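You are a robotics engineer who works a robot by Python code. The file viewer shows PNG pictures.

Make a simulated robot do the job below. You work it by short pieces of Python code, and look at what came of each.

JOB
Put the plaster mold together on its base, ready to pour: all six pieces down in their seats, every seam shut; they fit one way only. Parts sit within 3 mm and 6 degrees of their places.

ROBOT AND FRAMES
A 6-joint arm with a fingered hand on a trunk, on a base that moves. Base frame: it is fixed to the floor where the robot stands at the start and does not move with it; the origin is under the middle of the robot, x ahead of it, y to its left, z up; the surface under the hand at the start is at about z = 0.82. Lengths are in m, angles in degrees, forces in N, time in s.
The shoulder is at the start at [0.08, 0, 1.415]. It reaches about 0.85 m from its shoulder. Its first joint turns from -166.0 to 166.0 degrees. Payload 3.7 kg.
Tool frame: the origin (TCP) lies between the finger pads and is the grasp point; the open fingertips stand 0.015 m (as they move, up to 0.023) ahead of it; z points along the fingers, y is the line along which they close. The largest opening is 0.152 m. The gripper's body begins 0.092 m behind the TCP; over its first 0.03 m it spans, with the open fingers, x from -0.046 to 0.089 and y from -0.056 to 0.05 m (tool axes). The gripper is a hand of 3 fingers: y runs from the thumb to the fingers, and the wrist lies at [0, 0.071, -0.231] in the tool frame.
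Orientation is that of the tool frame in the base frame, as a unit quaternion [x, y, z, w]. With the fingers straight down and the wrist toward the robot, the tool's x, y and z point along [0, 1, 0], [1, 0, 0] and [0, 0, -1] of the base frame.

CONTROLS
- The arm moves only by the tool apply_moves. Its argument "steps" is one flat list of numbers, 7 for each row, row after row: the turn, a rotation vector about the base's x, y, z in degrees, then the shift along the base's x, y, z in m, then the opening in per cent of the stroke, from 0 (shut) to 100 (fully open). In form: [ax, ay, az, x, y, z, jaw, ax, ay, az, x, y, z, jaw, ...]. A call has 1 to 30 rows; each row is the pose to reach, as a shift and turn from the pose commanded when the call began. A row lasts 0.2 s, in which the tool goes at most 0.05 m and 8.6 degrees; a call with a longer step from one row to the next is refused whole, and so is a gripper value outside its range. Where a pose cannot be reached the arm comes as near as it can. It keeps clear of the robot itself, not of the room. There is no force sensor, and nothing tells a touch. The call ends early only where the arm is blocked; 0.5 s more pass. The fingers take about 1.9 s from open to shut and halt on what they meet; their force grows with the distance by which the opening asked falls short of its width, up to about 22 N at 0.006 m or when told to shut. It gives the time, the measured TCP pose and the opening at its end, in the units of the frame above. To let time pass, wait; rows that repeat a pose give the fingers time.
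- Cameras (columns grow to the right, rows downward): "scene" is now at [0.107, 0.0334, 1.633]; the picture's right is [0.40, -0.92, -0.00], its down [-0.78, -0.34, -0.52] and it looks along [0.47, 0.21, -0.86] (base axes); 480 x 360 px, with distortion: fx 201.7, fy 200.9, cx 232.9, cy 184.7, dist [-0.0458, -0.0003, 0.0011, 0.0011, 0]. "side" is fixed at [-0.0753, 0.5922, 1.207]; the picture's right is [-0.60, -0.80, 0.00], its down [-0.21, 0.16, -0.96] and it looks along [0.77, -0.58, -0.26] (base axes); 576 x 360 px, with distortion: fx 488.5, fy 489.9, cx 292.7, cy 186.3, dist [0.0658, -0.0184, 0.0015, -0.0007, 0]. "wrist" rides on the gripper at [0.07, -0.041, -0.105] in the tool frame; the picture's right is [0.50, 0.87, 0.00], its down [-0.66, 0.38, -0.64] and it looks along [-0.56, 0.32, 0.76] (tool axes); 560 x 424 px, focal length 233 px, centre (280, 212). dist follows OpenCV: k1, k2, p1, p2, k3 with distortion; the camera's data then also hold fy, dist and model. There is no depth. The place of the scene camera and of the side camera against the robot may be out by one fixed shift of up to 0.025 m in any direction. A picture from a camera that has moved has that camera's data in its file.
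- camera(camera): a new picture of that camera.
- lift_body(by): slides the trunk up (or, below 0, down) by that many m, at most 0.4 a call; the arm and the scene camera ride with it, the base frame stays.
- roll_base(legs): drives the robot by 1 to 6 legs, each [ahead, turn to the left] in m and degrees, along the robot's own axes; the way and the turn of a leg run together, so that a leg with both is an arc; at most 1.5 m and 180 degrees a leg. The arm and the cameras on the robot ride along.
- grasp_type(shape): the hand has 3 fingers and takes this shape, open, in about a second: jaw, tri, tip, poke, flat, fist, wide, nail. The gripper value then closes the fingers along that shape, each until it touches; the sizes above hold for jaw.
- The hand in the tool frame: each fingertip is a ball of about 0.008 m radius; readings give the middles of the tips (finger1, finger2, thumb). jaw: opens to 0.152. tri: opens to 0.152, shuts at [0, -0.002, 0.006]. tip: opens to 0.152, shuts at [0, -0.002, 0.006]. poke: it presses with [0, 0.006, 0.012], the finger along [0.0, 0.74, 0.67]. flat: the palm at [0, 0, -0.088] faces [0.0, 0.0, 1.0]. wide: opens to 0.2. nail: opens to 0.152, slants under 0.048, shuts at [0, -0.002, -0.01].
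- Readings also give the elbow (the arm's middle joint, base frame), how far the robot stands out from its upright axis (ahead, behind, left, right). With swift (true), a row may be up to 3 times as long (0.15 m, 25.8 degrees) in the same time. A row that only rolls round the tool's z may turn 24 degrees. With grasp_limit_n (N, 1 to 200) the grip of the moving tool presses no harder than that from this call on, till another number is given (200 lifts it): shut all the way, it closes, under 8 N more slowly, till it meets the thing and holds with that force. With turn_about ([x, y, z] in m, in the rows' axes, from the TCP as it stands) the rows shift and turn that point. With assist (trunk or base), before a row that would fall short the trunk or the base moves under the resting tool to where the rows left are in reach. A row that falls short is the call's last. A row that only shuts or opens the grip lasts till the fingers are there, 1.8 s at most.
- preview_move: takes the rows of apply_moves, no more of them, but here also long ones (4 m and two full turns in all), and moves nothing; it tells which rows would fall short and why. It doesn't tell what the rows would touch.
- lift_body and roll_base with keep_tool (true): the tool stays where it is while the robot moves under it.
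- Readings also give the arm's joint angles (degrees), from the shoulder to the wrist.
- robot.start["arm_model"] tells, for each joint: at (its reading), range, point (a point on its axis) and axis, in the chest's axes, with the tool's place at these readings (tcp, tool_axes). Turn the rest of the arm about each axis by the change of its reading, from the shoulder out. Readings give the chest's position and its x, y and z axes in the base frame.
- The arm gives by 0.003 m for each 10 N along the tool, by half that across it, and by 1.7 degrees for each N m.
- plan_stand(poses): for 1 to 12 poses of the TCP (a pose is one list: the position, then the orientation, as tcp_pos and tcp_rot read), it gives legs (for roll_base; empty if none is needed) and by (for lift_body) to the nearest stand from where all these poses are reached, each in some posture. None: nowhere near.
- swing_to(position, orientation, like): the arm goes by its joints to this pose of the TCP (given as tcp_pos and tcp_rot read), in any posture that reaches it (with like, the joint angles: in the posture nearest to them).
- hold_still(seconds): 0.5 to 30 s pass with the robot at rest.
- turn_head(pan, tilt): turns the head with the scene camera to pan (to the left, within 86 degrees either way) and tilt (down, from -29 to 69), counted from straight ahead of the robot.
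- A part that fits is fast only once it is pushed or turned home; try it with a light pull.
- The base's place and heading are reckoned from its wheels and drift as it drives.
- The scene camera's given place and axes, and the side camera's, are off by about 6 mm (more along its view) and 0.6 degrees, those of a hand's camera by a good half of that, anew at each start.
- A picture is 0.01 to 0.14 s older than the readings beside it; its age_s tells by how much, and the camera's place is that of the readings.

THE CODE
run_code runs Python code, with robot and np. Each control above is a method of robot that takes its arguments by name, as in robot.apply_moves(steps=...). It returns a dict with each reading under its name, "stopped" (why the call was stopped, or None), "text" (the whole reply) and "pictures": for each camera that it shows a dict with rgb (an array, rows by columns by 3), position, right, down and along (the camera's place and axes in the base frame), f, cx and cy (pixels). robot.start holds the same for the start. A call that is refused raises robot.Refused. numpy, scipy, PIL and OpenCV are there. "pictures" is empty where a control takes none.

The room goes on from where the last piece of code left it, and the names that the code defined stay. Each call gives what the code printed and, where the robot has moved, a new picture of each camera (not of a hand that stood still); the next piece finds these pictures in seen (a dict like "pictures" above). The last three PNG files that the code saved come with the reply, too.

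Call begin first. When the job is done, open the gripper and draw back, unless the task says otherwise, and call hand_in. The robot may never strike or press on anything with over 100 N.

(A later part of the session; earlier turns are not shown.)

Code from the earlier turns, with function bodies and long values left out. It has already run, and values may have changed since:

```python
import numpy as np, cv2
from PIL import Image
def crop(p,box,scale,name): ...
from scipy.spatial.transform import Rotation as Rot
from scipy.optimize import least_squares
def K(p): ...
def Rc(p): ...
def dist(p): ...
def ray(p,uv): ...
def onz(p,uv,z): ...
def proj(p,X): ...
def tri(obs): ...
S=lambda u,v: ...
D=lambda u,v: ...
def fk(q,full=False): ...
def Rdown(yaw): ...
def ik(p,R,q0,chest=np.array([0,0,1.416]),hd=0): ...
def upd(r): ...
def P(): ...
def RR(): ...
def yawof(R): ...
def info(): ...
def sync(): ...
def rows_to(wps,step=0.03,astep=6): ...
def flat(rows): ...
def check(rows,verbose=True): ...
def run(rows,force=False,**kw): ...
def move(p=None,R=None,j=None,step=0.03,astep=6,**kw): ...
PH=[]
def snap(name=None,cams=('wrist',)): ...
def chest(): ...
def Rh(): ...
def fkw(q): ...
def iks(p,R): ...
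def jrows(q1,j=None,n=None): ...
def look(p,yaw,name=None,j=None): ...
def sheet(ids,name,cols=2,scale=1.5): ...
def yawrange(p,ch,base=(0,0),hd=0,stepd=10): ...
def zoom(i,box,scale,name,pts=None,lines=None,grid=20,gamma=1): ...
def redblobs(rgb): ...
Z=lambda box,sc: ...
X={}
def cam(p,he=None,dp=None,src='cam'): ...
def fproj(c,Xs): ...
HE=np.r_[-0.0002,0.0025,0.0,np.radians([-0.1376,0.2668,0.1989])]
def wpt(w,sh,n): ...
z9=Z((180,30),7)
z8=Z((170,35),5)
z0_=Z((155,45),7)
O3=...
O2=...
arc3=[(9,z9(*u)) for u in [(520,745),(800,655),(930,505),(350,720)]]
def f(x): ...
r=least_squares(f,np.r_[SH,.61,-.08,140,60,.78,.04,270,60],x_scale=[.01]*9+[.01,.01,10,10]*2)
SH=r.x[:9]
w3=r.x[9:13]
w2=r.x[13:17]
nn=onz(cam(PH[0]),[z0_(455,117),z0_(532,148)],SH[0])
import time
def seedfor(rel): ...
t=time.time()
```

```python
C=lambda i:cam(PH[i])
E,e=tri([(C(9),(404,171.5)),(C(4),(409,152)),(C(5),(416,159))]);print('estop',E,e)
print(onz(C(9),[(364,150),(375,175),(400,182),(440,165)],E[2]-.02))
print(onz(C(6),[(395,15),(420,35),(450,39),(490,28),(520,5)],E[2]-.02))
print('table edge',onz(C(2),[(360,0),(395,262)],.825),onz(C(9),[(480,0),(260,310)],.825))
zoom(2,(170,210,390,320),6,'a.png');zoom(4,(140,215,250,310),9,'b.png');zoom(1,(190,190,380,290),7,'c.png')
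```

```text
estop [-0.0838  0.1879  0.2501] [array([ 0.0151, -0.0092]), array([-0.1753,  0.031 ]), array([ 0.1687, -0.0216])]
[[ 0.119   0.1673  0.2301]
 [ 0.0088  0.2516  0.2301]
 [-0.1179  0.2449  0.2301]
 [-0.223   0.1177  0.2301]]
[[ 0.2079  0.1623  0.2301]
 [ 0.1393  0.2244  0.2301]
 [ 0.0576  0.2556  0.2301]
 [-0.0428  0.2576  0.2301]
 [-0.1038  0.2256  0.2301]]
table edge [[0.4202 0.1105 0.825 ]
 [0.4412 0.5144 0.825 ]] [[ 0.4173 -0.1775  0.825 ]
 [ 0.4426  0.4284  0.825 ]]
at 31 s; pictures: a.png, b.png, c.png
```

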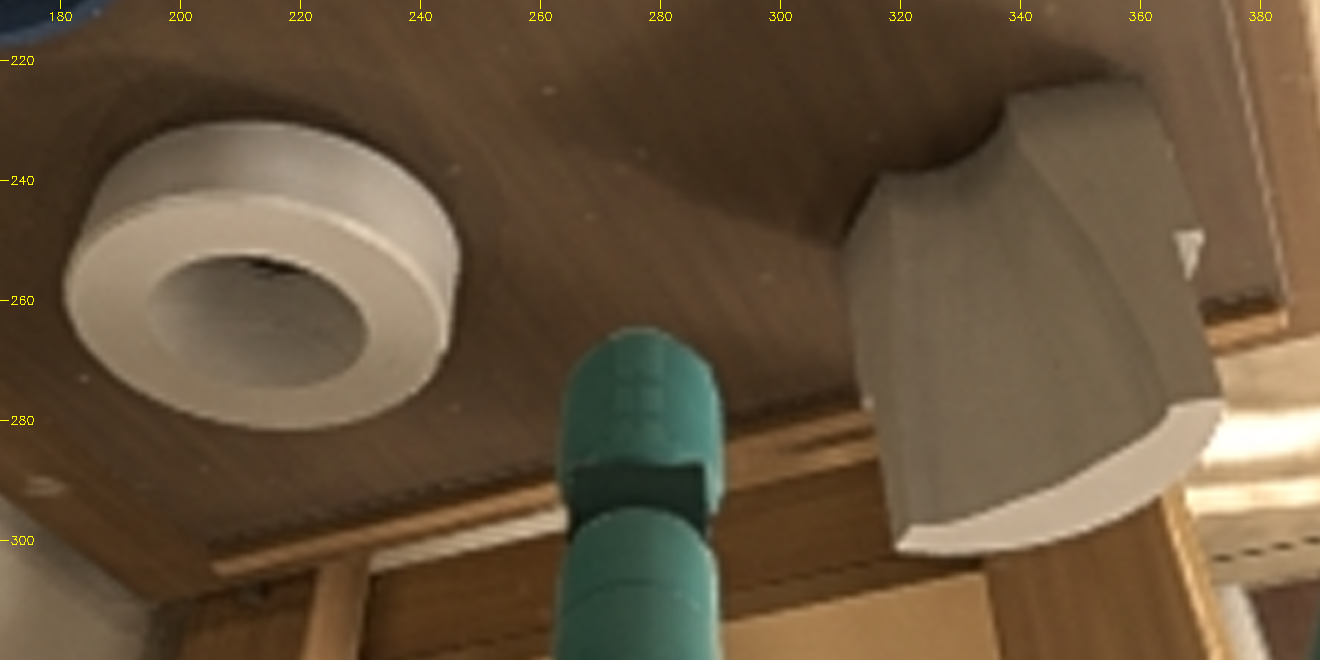

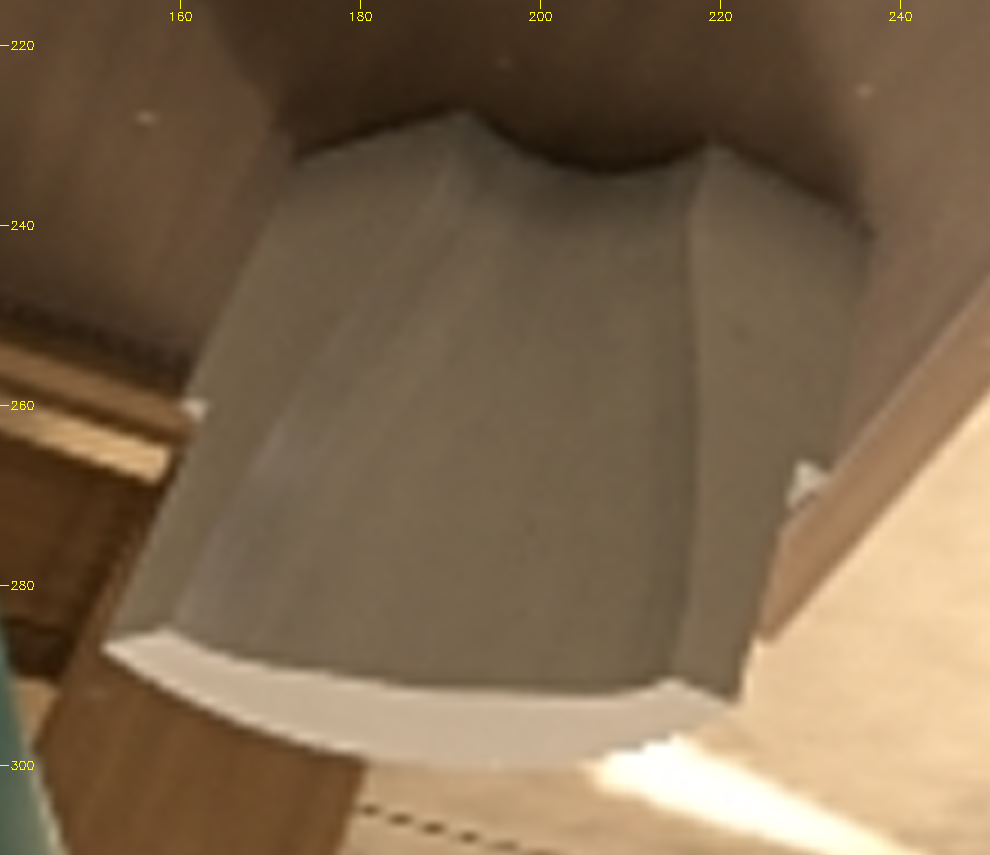

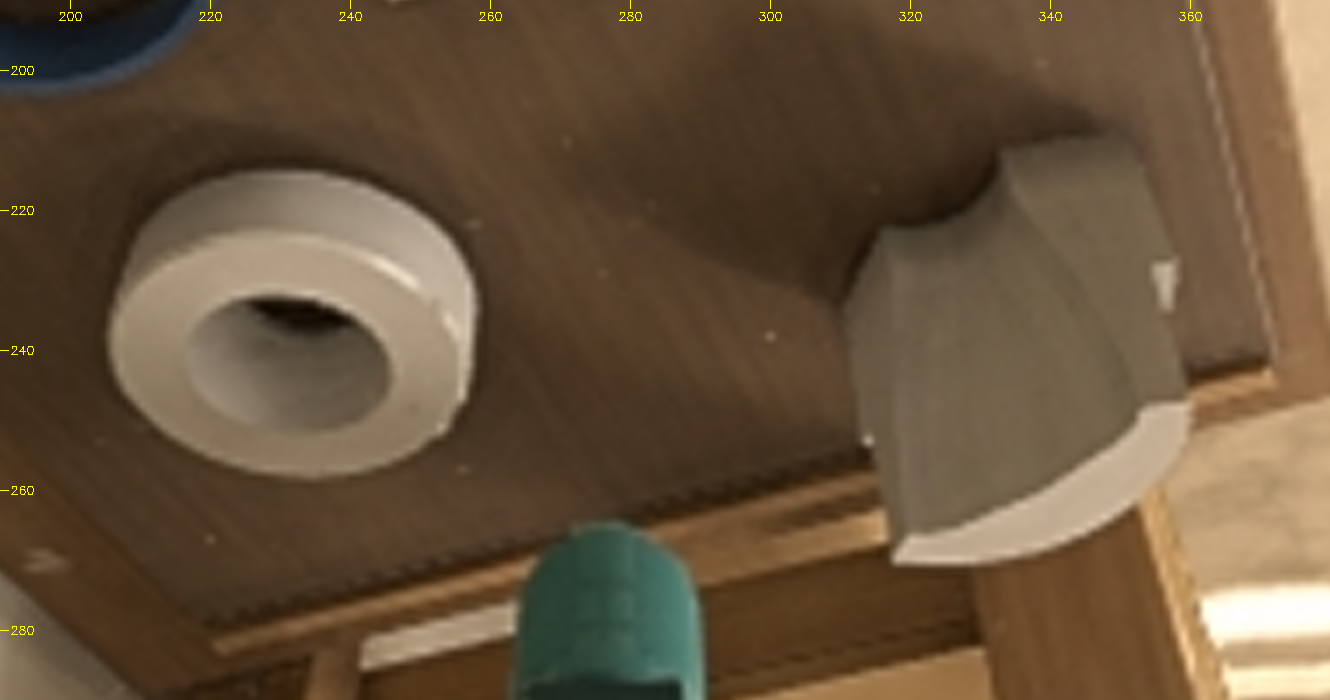

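```python
a=Z((170,210),6);b=Z((140,215),9);c=Z((190,190),7)
O1=[(2,n,a(*uv)) for n,uv in dict(bip=(1008,93),bim=(878,175),sop=(1203,230),sip=(1173,233),top=(1222,398),tip=(1170,405),tom=(895,548),tim=(907,527)).items()]
O1+=[(4,n,b(*uv)) for n,uv in dict(bip=(715,142),bim=(463,110),bom=(293,162),bop=(872,225),top=(738,703),tip=(675,679),tom=(102,648),tim=(166,629)).items()]
O1+=[(1,n,c(*uv)) for n,uv in dict(bip=(1000,152),bim=(882,227),top=(1190,403),tip=(1142,408),tom=(890,560),tim=(903,536)).items()]
def fitw(O,w0):
    r=least_squares(lambda x:np.concatenate([fproj(C(i),wpt(np.r_[x,60],SH,n))[0]-uv for i,n,uv in O]),w0[:3],x_scale=[.01,.01,10]);print(r.x,np.sqrt(np.mean(r.fun**2)));return np.r_[r.x,60]
w1=fitw(O1,[.53,.35,100])
move([.56,.08,1.03],140)
r=upd(robot.roll_base(legs=[[0.09,0]]));sync();info();print(r['text'])
```

```text
[  0.5388   0.3627 109.3268] 0.4593500924265112
t 34.7 tcp [0.6497 0.08   1.0317] yaw 140.16 z [ 0.001   0.0027 -1.    ] gap 0.1518 q [-16.4, 27.7, 0.0, 86.0, -32.3, -88.9, -130.2] chest [0.0893, 0.0004, 1.4743]
t: 34.7
tcp_pos: [0.6497, 0.08, 1.0317]
tcp_rot: [-0.424, 0.906, 0.001, 0.001]
finger_gap: 0.1518
shape: jaw
fingertips: [[0.0728, 0.0415, 0.0059], [-0.073, 0.0418, 0.0061], [0.0002, -0.0837, 0.0054]]
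joint angles: [-16.4, 27.7, 0.0, 86.0, -32.3, -88.9, -130.2]
elbow: [0.3543, 0.0545, 1.1871]
trunk travel left (down, up): [-0.835, 0.005]
robot x, y, heading: [0.0891, 0.0008, 0.0]
stands out: [0.637, 0.268, 0.304, 0.304]
chest position: [0.0893, 0.0004, 1.4743]
chest axes: [[1.0, 0.0012, 0.0005], [-0.0012, 1.0, -0.0001], [-0.0005, 0.0001, 1.0]]
head pan, tilt: [23.6, 58.8]
at 35 s; pictures: scene, wrist, side
```

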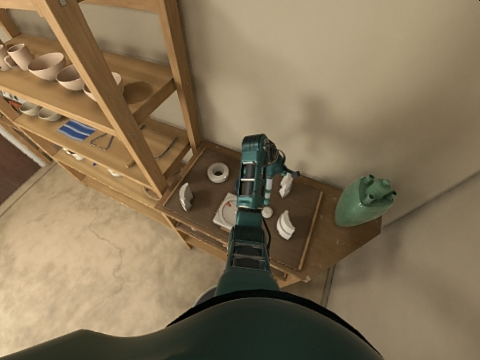

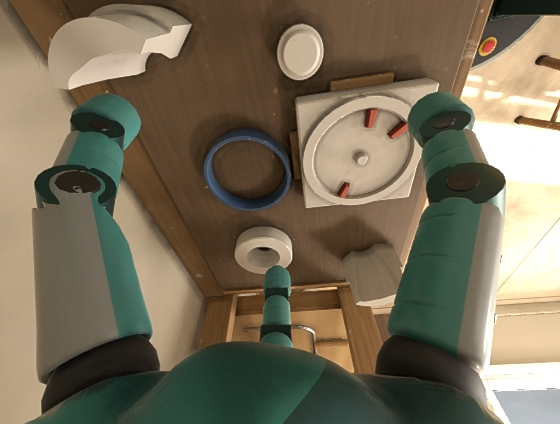

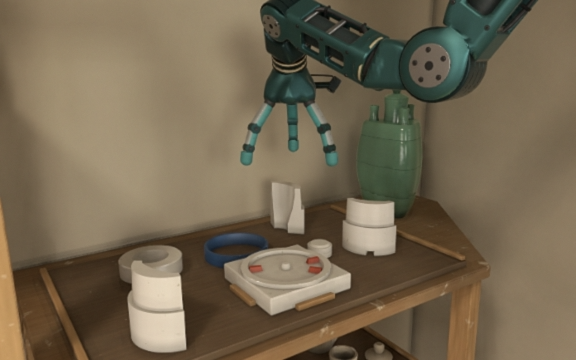

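```python
N1=len(PH)
ids=[look([.62,.045,1.0],105),look([.62,.045,1.0],165),look([.556,.16,1.02],185),look([.556,.16,.95],187),look([.556,.16,.93],145),look([.556,.16,.93],100),look([.556,.16,1.01],125),look([.66,.165,1.0],150)]
sheet(ids[:4],'a.png');sheet(ids[4:],'b.png')
```

```text
11 None [0.6193 0.0453 0.9983] 104.93
12 None [0.6199 0.0442 0.9998] 164.73
13 None [0.5554 0.1601 1.02  ] -175.06
14 None [0.5544 0.161  0.9499] -172.94
15 None [0.5552 0.1612 0.9297] 145.18
16 None [0.5556 0.16   0.9289] 99.87
17 None [0.5559 0.16   1.0085] 125.02
18 None [0.6589 0.166  0.999 ] 150.0
at 52 s; pictures: scene, wrist, side, a.png, b.png
```

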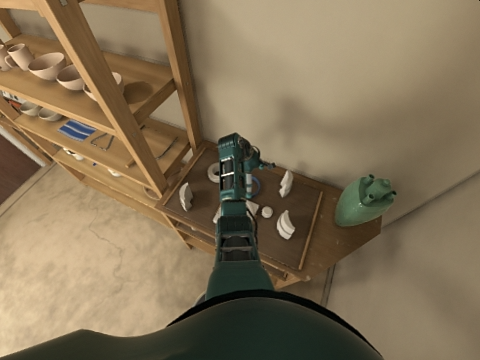

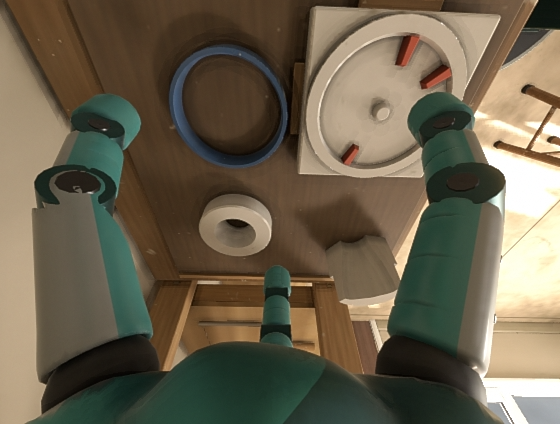

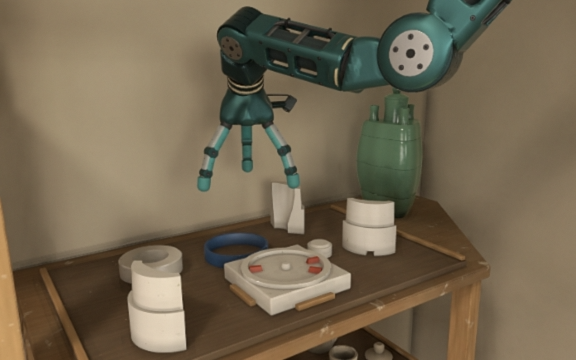

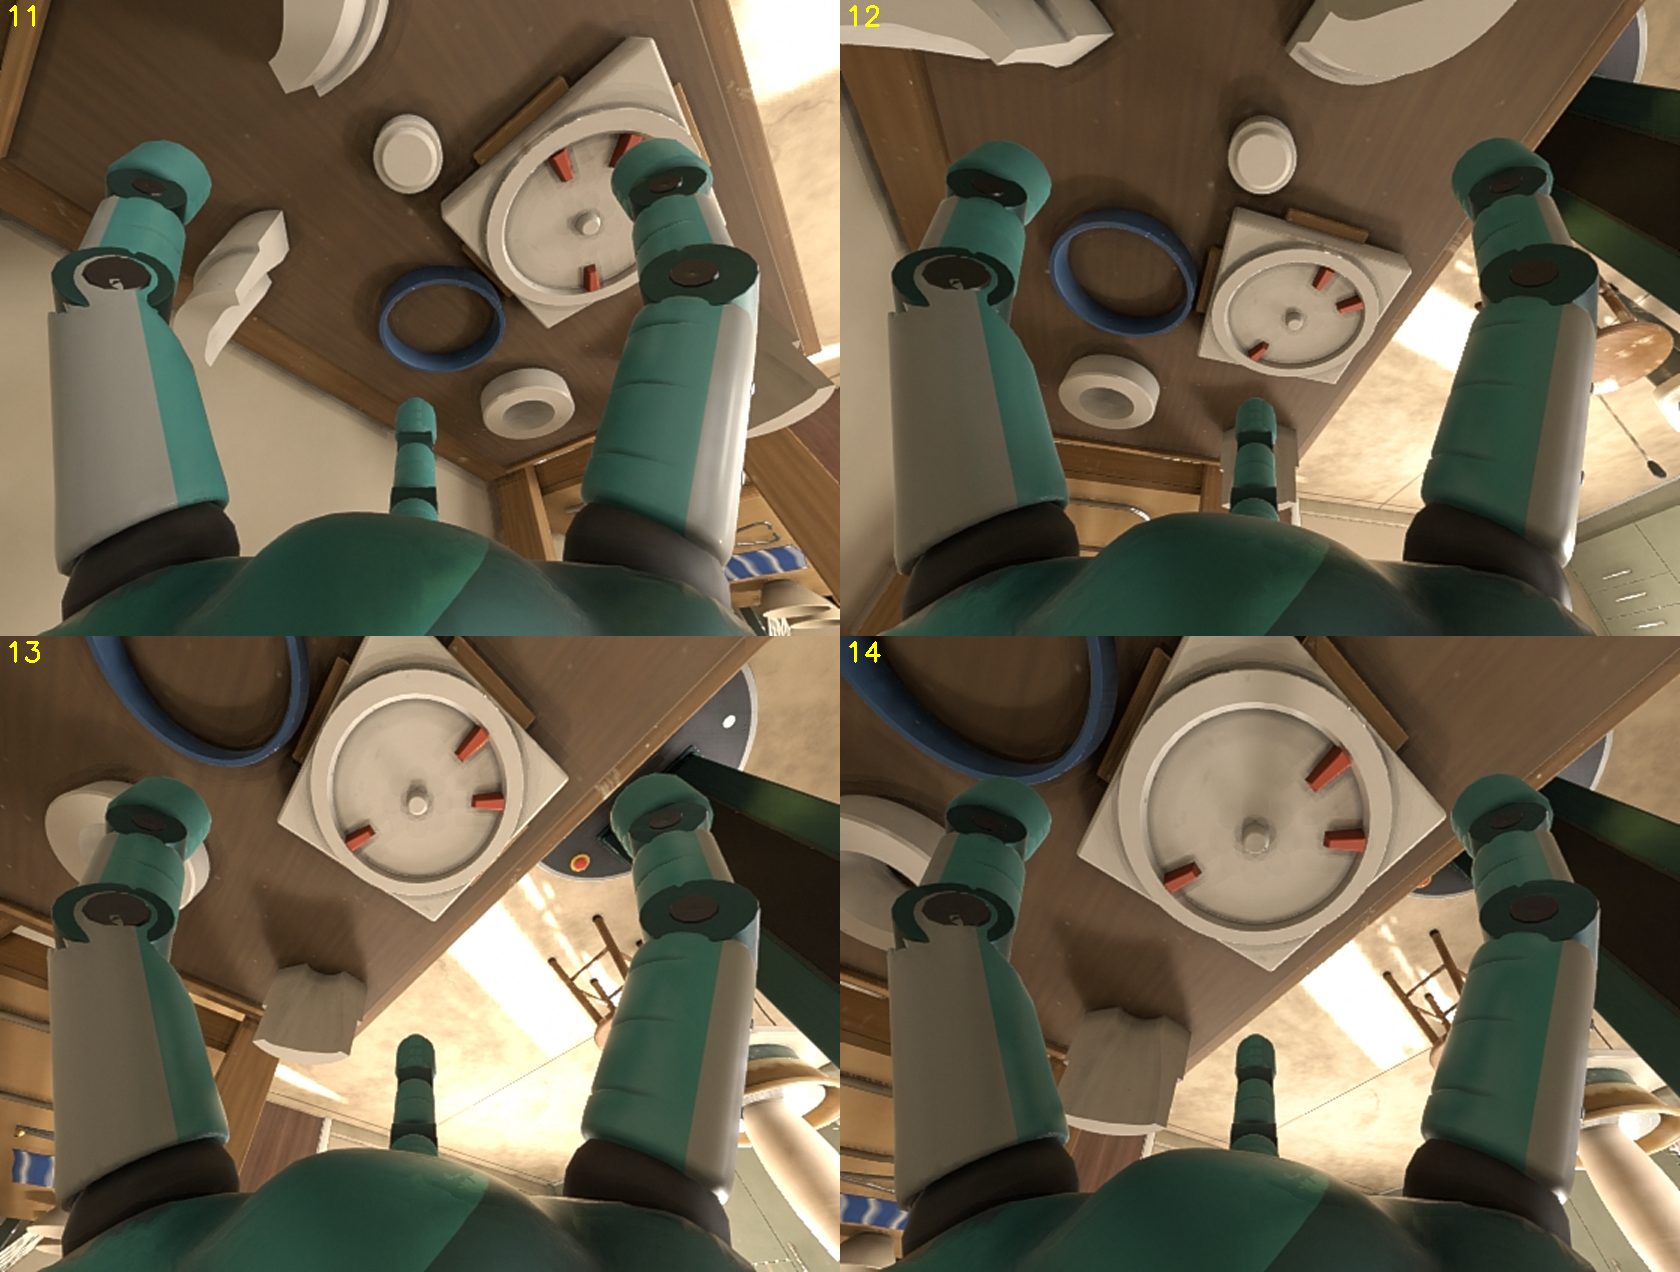

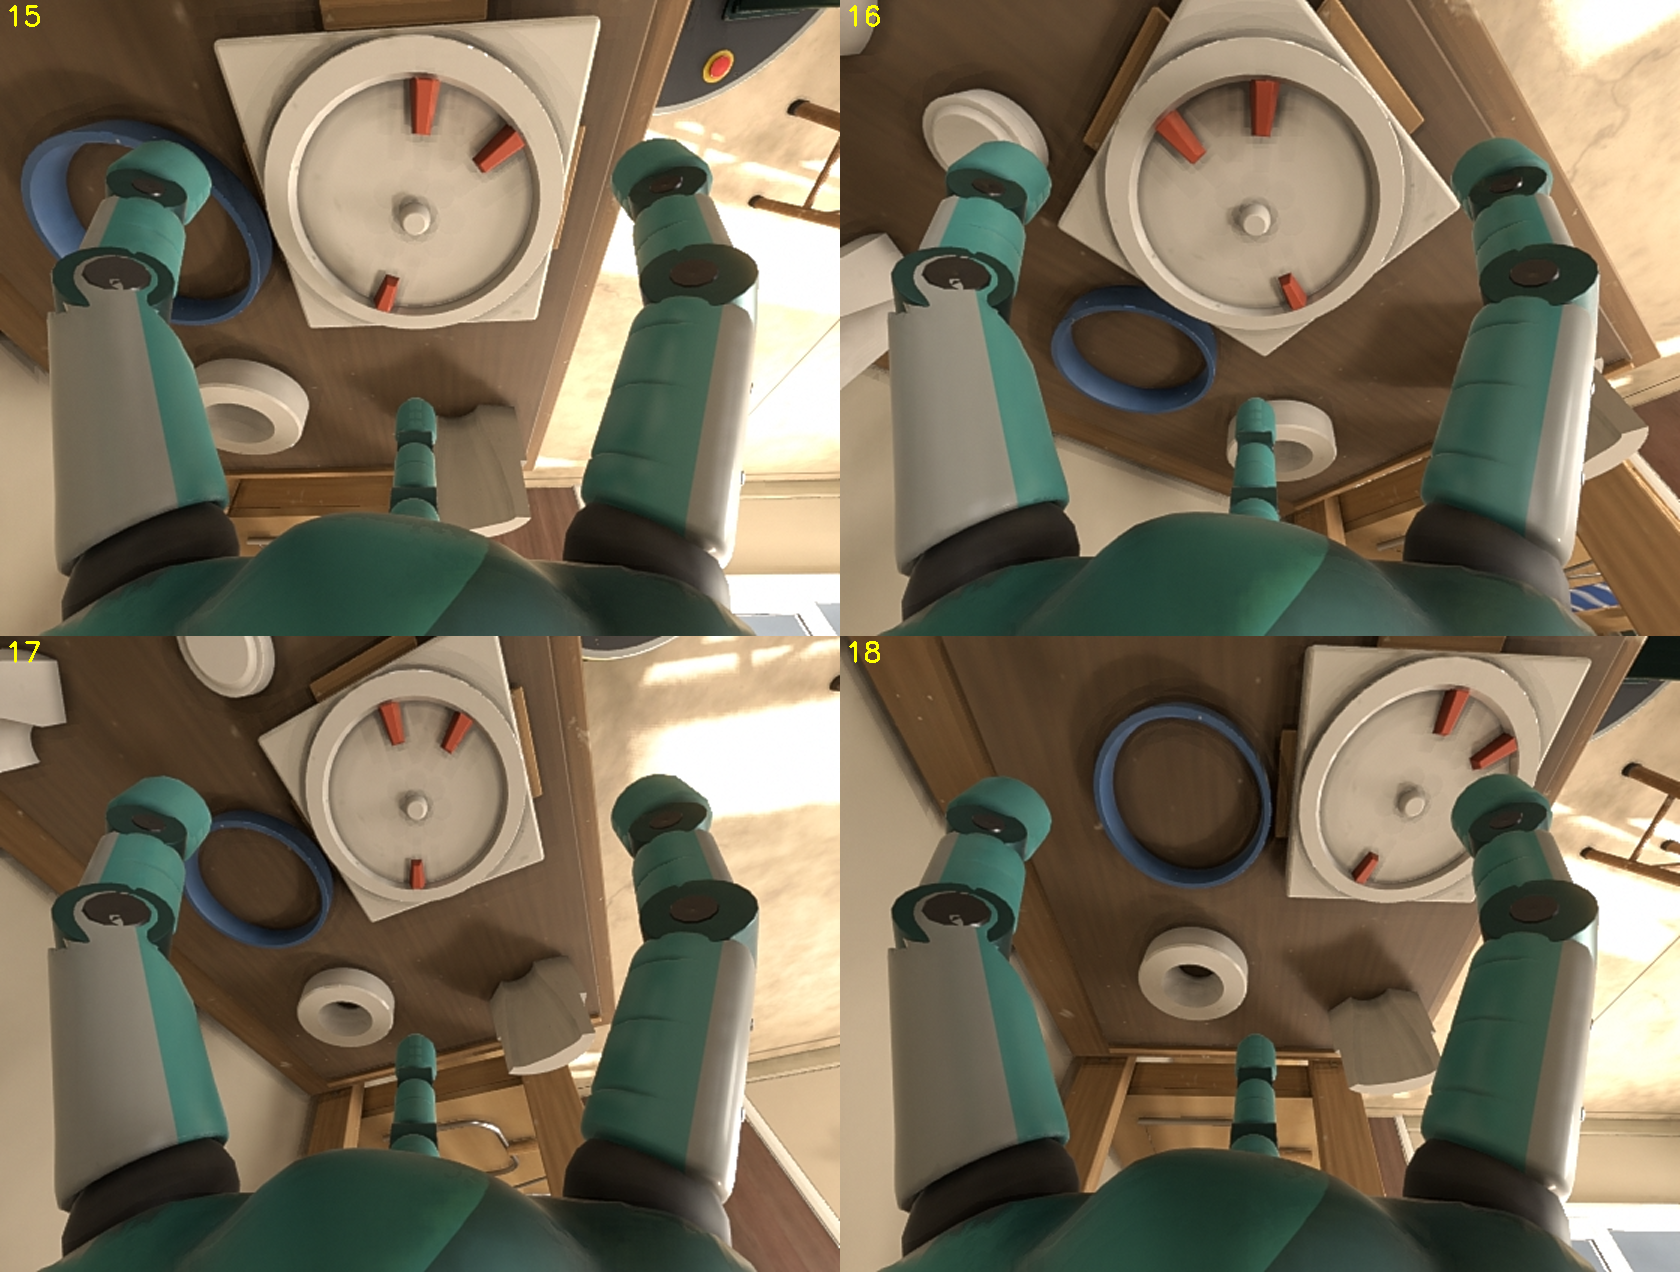

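```python
from scipy.ndimage import map_coordinates,gaussian_filter
def handmask(rgb):
    f=gaussian_filter(rgb.astype(float),(1,1,0));m=(f[...,1]>f[...,0]*1.12+2)&(f[...,1]>f[...,2]*0.95)
    return cv2.dilate(cv2.morphologyEx(m.astype(np.uint8),cv2.MORPH_CLOSE,np.ones((15,15))),np.ones((7,7)))>0
OPEN=np.zeros((424,560),np.uint8)
for poly in ([(66,105),(100,88),(143,105),(143,140),(126,165),(126,230),(158,335),(165,372),(200,345),(258,335),(258,262),(296,262),(298,335),(370,370),(385,310),(408,225),(420,200),(420,160),(403,125),(410,92),(460,86),(480,115),(492,160),(510,175),(510,424),(28,424),(28,175),(52,160)],):
    cv2.fillPoly(OPEN,[np.array(poly,np.int32)],1)
_G={}
def gimg(p):
    k=id(p['rgb'])
    if k not in _G:
        m=handmask(p['rgb'])
        if p.get('cam')=='wrist' and p['tips'][2][1]<-0.08: m|=OPEN>0
        _G[k]=(gaussian_filter(p['rgb'].astype(float),(.6,.6,0)),m,p['rgb'])
    return _G[k]
def findedge(p,uv,nrm,sr,thr=3,pol=0):
    G,m,_=gimg(p);ts=np.arange(-sr-1,sr+1.01,.25);xy=uv[:,None]+ts[None,:,None]*nrm[:,None]
    pr=np.stack([map_coordinates(G[...,c],[xy[...,1],xy[...,0]],order=1,mode='nearest') for c in range(3)],-1)
    d=pr[:,4:]-pr[:,:-4];g=np.linalg.norm(d,axis=2)/1.73;tt=ts[2:-2]
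    if pol: g=g*(d.sum(2)*pol>0)
    w=g*np.exp(-.5*(tt/(sr*1.0))**2);k=w[:,1:-1].argmax(1)+1;n=np.arange(len(k))
    for _ in range(3):
        k=np.clip(k+(g[n,np.minimum(k+1,len(tt)-1)]>g[n,k])*1-(g[n,k-1]>g[n,k])*1,1,len(tt)-2)
    gm=g[n,k]
    idx=np.clip(k[:,None]+np.arange(-4,5),0,len(tt)-1);ww=np.maximum(g[n[:,None],idx]-0.6*gm[:,None],0)+1e-9;off=(ww*tt[idx]).sum(1)/ww.sum(1)
    H,Wd=m.shape;ins=(uv[:,0]>3)&(uv[:,0]<Wd-4)&(uv[:,1]>3)&(uv[:,1]<H-4)
    ok=ins&(gm>thr)&(k>1)&(k<len(tt)-2)&~m[np.clip(uv[:,1],0,H-1).astype(int),np.clip(uv[:,0],0,Wd-1).astype(int)]
    return uv+off[:,None]*nrm,ok
def circ(c,r,z,a0=0,a1=360,n=60):
    a=np.radians(np.linspace(a0,a1,n,endpoint=(a1-a0<360)));return np.c_[c[0]+r*np.cos(a),c[1]+r*np.sin(a),np.full(n,z)]
def seg(A,B,n=8,m=.12): return np.array(A)+np.linspace(m,1-m,n)[:,None]*(np.array(B)-np.array(A))
def normals(uv):
    t=np.gradient(uv,axis=0);t/=np.linalg.norm(t,axis=1)[:,None]+1e-12;return np.c_[-t[:,1],t[:,0]]
def edgefit(model,x0,xs,prior=None,srs=(4,2.5,1.5,1.5),thr=3,verbose=True,fs=0.5):
    # model(x)-> list of (picture, uv curve, visibility mask or None)
    x=np.array(x0,float);xs=np.array(xs,float)
    for sr in srs:
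        M=[]
        for it in model(x):
            p,uv,vis=it[:3];nr=normals(uv);e,ok=findedge(p,uv,nr,sr,thr,it[3] if len(it)>3 else 0)
            if vis is not None: ok&=vis
            M.append((e,nr,ok))
        def f(y):
            r=[((it[1]-e)*nr).sum(1)[ok] for it,(e,nr,ok) in zip(model(y),M)]
            r=np.concatenate(r);r=np.sign(r)*np.sqrt(fs**2*np.log1p((r/fs)**2))
            return np.r_[r,prior(y)] if prior else r
        rr=least_squares(f,x,x_scale=xs,max_nfev=15);x=rr.x
    n=sum(o.sum() for _,_,o in M)
    J=rr.jac;sd_=np.sqrt(np.abs(np.diag(np.linalg.pinv(J.T@J))))*.6
    if verbose: print('n',n,'rms %.2f'%np.sqrt(np.mean(rr.fun[:n]**2)))
    return x,sd_
# point pass for the new stand
B0=np.array([.5556,.1595]);
def keypts(i,c):
    out={}
    for cc,a in redblobs(PH[i]['rgb']):
        for n in('kA','kB','kC'):
            if np.linalg.norm(fproj(c,X[n]+[-.003,.001,.002])[0]-cc)<11 and not gimg(PH[i])[1][int(cc[1])-6:int(cc[1])+7,int(cc[0])-8:int(cc[0])+9].any(): out[n]=cc
    return out
for grp in (range(1,10),range(11,19)):
    KP={i:keypts(i,C(i)) for i in grp}
    for n in('kA','kB','kC'):
        q,e=tri([(C(i),KP[i][n]) for i in grp if n in KP[i]]);print(n,q,len(e),np.abs(e).max())
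def basecurves(b): return [circ(b[:2],b[2],b[4]),circ(b[:2],b[3],b[4])]
b=np.array([.5556,.1595,.064,.075,.867])
ims=[zoom(i,(140,0,400,240),3,None,lines=[fproj(C(i),cv) for cv in basecurves(b)]) for i in (6,7,15,16)]
Image.fromarray(np.vstack([np.hstack(ims[:2]),np.hstack(ims[2:])])).save('a.png')
```

```text
kA [0.5769 0.2067 0.8622] 9 0.9629492670983097
kB [0.5468 0.109  0.8628] 9 0.703308611055931
kC [0.5135 0.1304 0.862 ] 8 0.5601865447442265
kA [0.5767 0.2055 0.8626] 8 0.8617147279825872
kB [0.547  0.1085 0.8627] 8 1.5653924258161567
kC [0.5136 0.1296 0.8621] 6 1.1421829193160136
at 52 s; pictures: a.png
```

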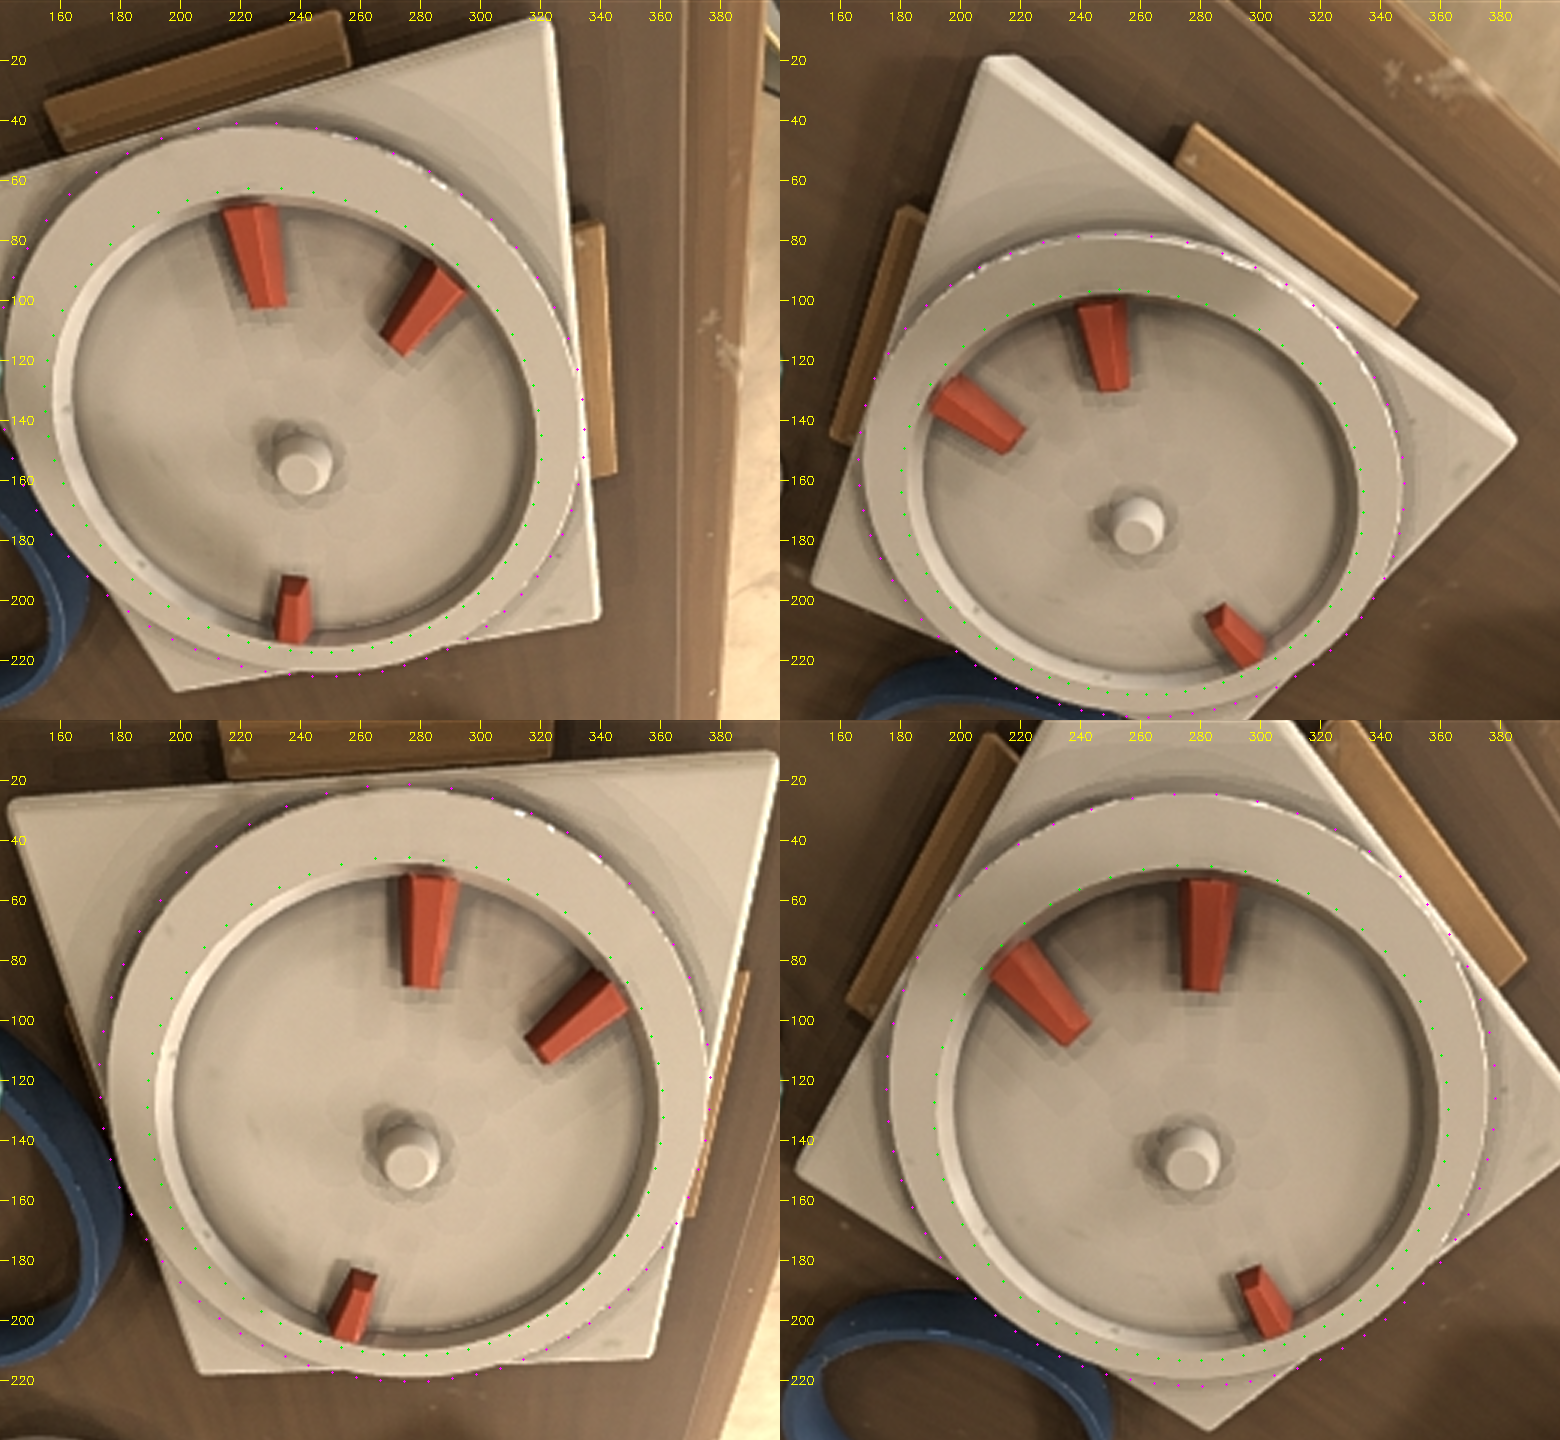

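```python
IDS=[1,2,3,4,5,6,7,9,11,12,13,14,15,16,17,18]
KP={i:keypts(i,C(i)) for i in IDS}
def unpack(x): return x[:6],x[6:14],x[14:19],x[19:21],x[21:].reshape(-1,6)
def cams(x):
    he,b,k,off,dp=unpack(x);cs={}
    for j,i in enumerate(IDS):
        c=cam(PH[i],he,dp[j])
        if i<N1: c['position']=c['position']+np.r_[off,0]
        cs[i]=c
    return cs
def model(x):
    he,b,k,off,dp=unpack(x);cs=cams(x);out=[]
    cv=[circ(b[:2],b[2],b[4],n=48),circ(b[:2],b[3],b[4],n=48),circ(b[:2],b[5],b[6],n=16)]
    for i in IDS:
        for m in cv: out.append((PH[i],fproj(cs[i],m),None))
    return out
def prior(x):
    he,b,k,off,dp=unpack(x);cs=cams(x);r=[]
    for i in IDS:
        for n,cc in KP[i].items():
            a=np.radians(k['ABC'.index(n[1])]);r.append((fproj(cs[i],np.array([b[0]+k[3]*np.cos(a),b[1]+k[3]*np.sin(a),k[4]]))[0]-cc)*2)
    return np.r_[np.concatenate(r),he[:3]/.003*.5,he[3:]/np.radians(.35)*.5,(dp/([.0004]*3+[np.radians(.08)]*3)).ravel()*.5,b[7]]
x0=np.r_[HE,.5556,.159,.063,.0742,.867,.0048,.869,0,66,260,215,.0515,.8625,0,-.0008,np.zeros(6*len(IDS))]
xs=np.r_[[.001]*3,[.005]*3,[.001]*8,1,1,1,.001,.001,.001,.001,([.001]*3+[.005]*3)*len(IDS)]
t=time.time();x,sdv=edgefit(model,x0,xs,prior,srs=(2,1.5,1.2));print(time.time()-t)
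he,bb,kk,off,dp=unpack(x);print(he[:3],np.degrees(he[3:]),bb,kk,off);print(sdv[:21]);print(dp[:,:3].std(0),np.degrees(dp[:,3:].std(0)))
CS=cams(x)
ims=[zoom(i,(140,0,400,240),3,None,lines=[it[1] for it in model(x) if it[0] is PH[i]]) for i in (6,14,15,16)]
Image.fromarray(np.vstack([np.hstack(ims[:2]),np.hstack(ims[2:])])).save('a.png')
```

```text
n 1651 rms 0.28
32.816556453704834
[0.0005 0.0036 0.0003] [-0.1908  0.028   0.0439] [ 0.5556  0.1593  0.0631  0.0746  0.8647  0.0057  0.8677 -0.    ] [ 65.7465 260.1397 214.8969   0.0515   0.8618] [-0.0001 -0.0006]
[0.0004 0.0004 0.0036 0.0012 0.0016 0.0019 0.0003 0.0003 0.0001 0.0001 0.0036 0.0001 0.0036 0.6    0.1589 0.1462 0.1531 0.0001 0.0036 0.0003 0.0003]
[0.0003 0.0002 0.0003] [0.0251 0.0331 0.0435]
at 52 s; pictures: a.png
```

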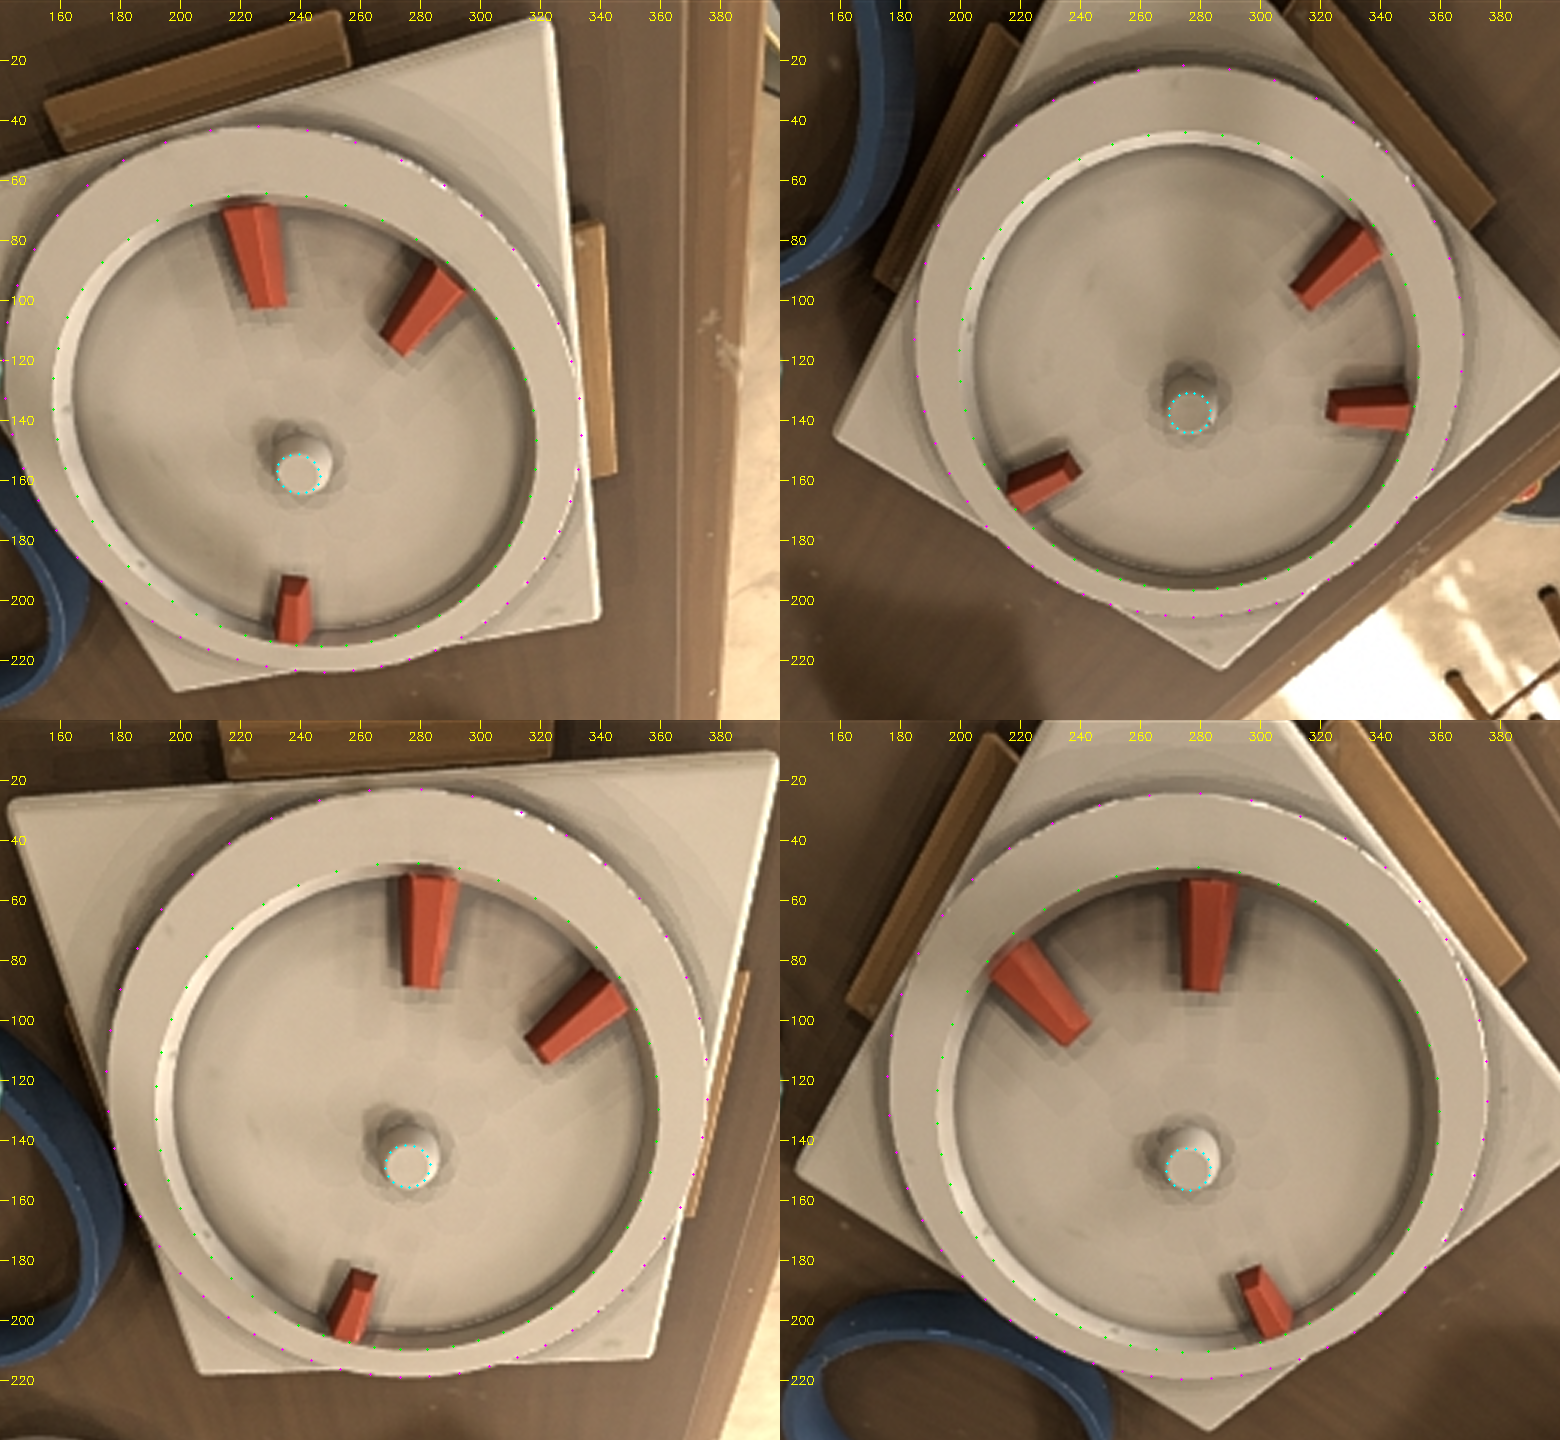

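```python
HE=he.copy();BC=bb[:2].copy();BB=bb.copy();OFF=off.copy();KK=kk.copy()
def C(i):
    if i in CS: return CS[i]
    c=cam(PH[i])
    if i<N1: c['position']=c['position']+np.r_[OFF,0]
    return c
def facing(c,cen,pts,marg=0.15):
    n=pts[:,:2]-cen[:2];n/=np.linalg.norm(n,axis=1)[:,None];v=c['position'][:2]-pts[:,:2]
    return (n*v).sum(1)/np.linalg.norm(c['position']-pts,axis=1)>marg
def show(model,x,name,ids=None,half=40,scale=6,cols=3,cen=None):
    its=model(x);ps=[]
    for it in its:
        if not any(it[0] is q for q in ps): ps.append(it[0])
    ims=[]
    for p in ps:
        if ids is not None and not any(p is PH[i] for i in ids): continue
        L=[it[1][it[2]] if it[2] is not None else it[1] for it in its if it[0] is p];al=np.vstack(L);al=al[(al[:,0]>0)&(al[:,0]<576)&(al[:,1]>0)&(al[:,1]<424)]
        if len(al)==0: continue
        m=(al.min(0)+al.max(0))/2
        m=np.round(m).astype(int);ims.append(zoom(p,(m[0]-half,m[1]-half,m[0]+half,m[1]+half),scale,None,lines=L))
    while len(ims)%cols: ims.append(ims[0]*0)
    Image.fromarray(np.vstack([np.hstack(ims[k:k+cols]) for k in range(0,len(ims),cols)])).save(name)
pt,e=tri([(C(9),z9(215,850)),(C(8),z8(590,738)),(C(0),z0_(960,305))]);print(pt,e)
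PI=[0,1,8,10,11,12]
def plugm(x):
    out=[]
    for i in PI:
        c=C(i);b=circ(x[:2],x[4],x[6],n=40)
        out+=[(PH[i],fproj(c,circ(x[:2],x[2],x[3],n=40)),None),(PH[i],fproj(c,circ(x[:2],x[4],x[5],n=40)),None),(PH[i],fproj(c,b),facing(c,x,b,.08))]
    return out
xp,sdv=edgefit(plugm,[pt[0],pt[1],.0175,pt[2],.0235,pt[2]-.005,.829],[.001]*7,srs=(1.5,1.5,1));print(xp,sdv);show(plugm,xp,'a.png',half=35,scale=7)
BI=[1,3,10,11,12,18]
def bandm(x):
    out=[]
    for i in BI:
        c=C(i);b=circ(x[:2],x[2],x[4]);b2=circ(x[:2],x[5],x[4]);t_=circ(x[:2],x[2],x[3]);t2=circ(x[:2],x[6],x[3])
        out+=[(PH[i],fproj(c,t_),~facing(c,x,t_,-.05)),(PH[i],fproj(c,b),facing(c,x,b,.05)),(PH[i],fproj(c,b2),~facing(c,x,b2,-.1)),(PH[i],fproj(c,t2),facing(c,x,t2,.1))]
    return out
q,e=tri([(C(10),(335,232)),(C(18),(229,108)),(C(11),(294,216))]);print(q,e)
xb,sdv=edgefit(bandm,[q[0],q[1],.059,.85,.829,.056,.054],[.001]*7,srs=(4,3,2,1.5));print(xb,sdv);show(bandm,xb,'b.png',half=70,scale=4)
```

```text
[0.6184 0.0349 0.852 ] [array([ 0.3999, -0.3586]), array([-0.0592,  0.4662]), array([ 0.0903, -0.1415])]
n 515 rms 0.34
[0.6189 0.0357 0.0167 0.8531 0.0238 0.8486 0.8295] [0.0001 0.0001 0.0001 0.0003 0.0001 0.0003 0.0005]
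[0.7059 0.1599 0.8528] [array([-0.4605,  0.0115]), array([2.5937, 1.7165]), array([-1.5743,  0.2369])]
n 606 rms 0.47
[0.7095 0.1652 0.0587 0.852  0.8281 0.057  0.0587] [0.0001 0.0001 0.0001 0.0003 0.0004 0.0002 0.0002]
at 52 s; pictures: a.png, b.png
```

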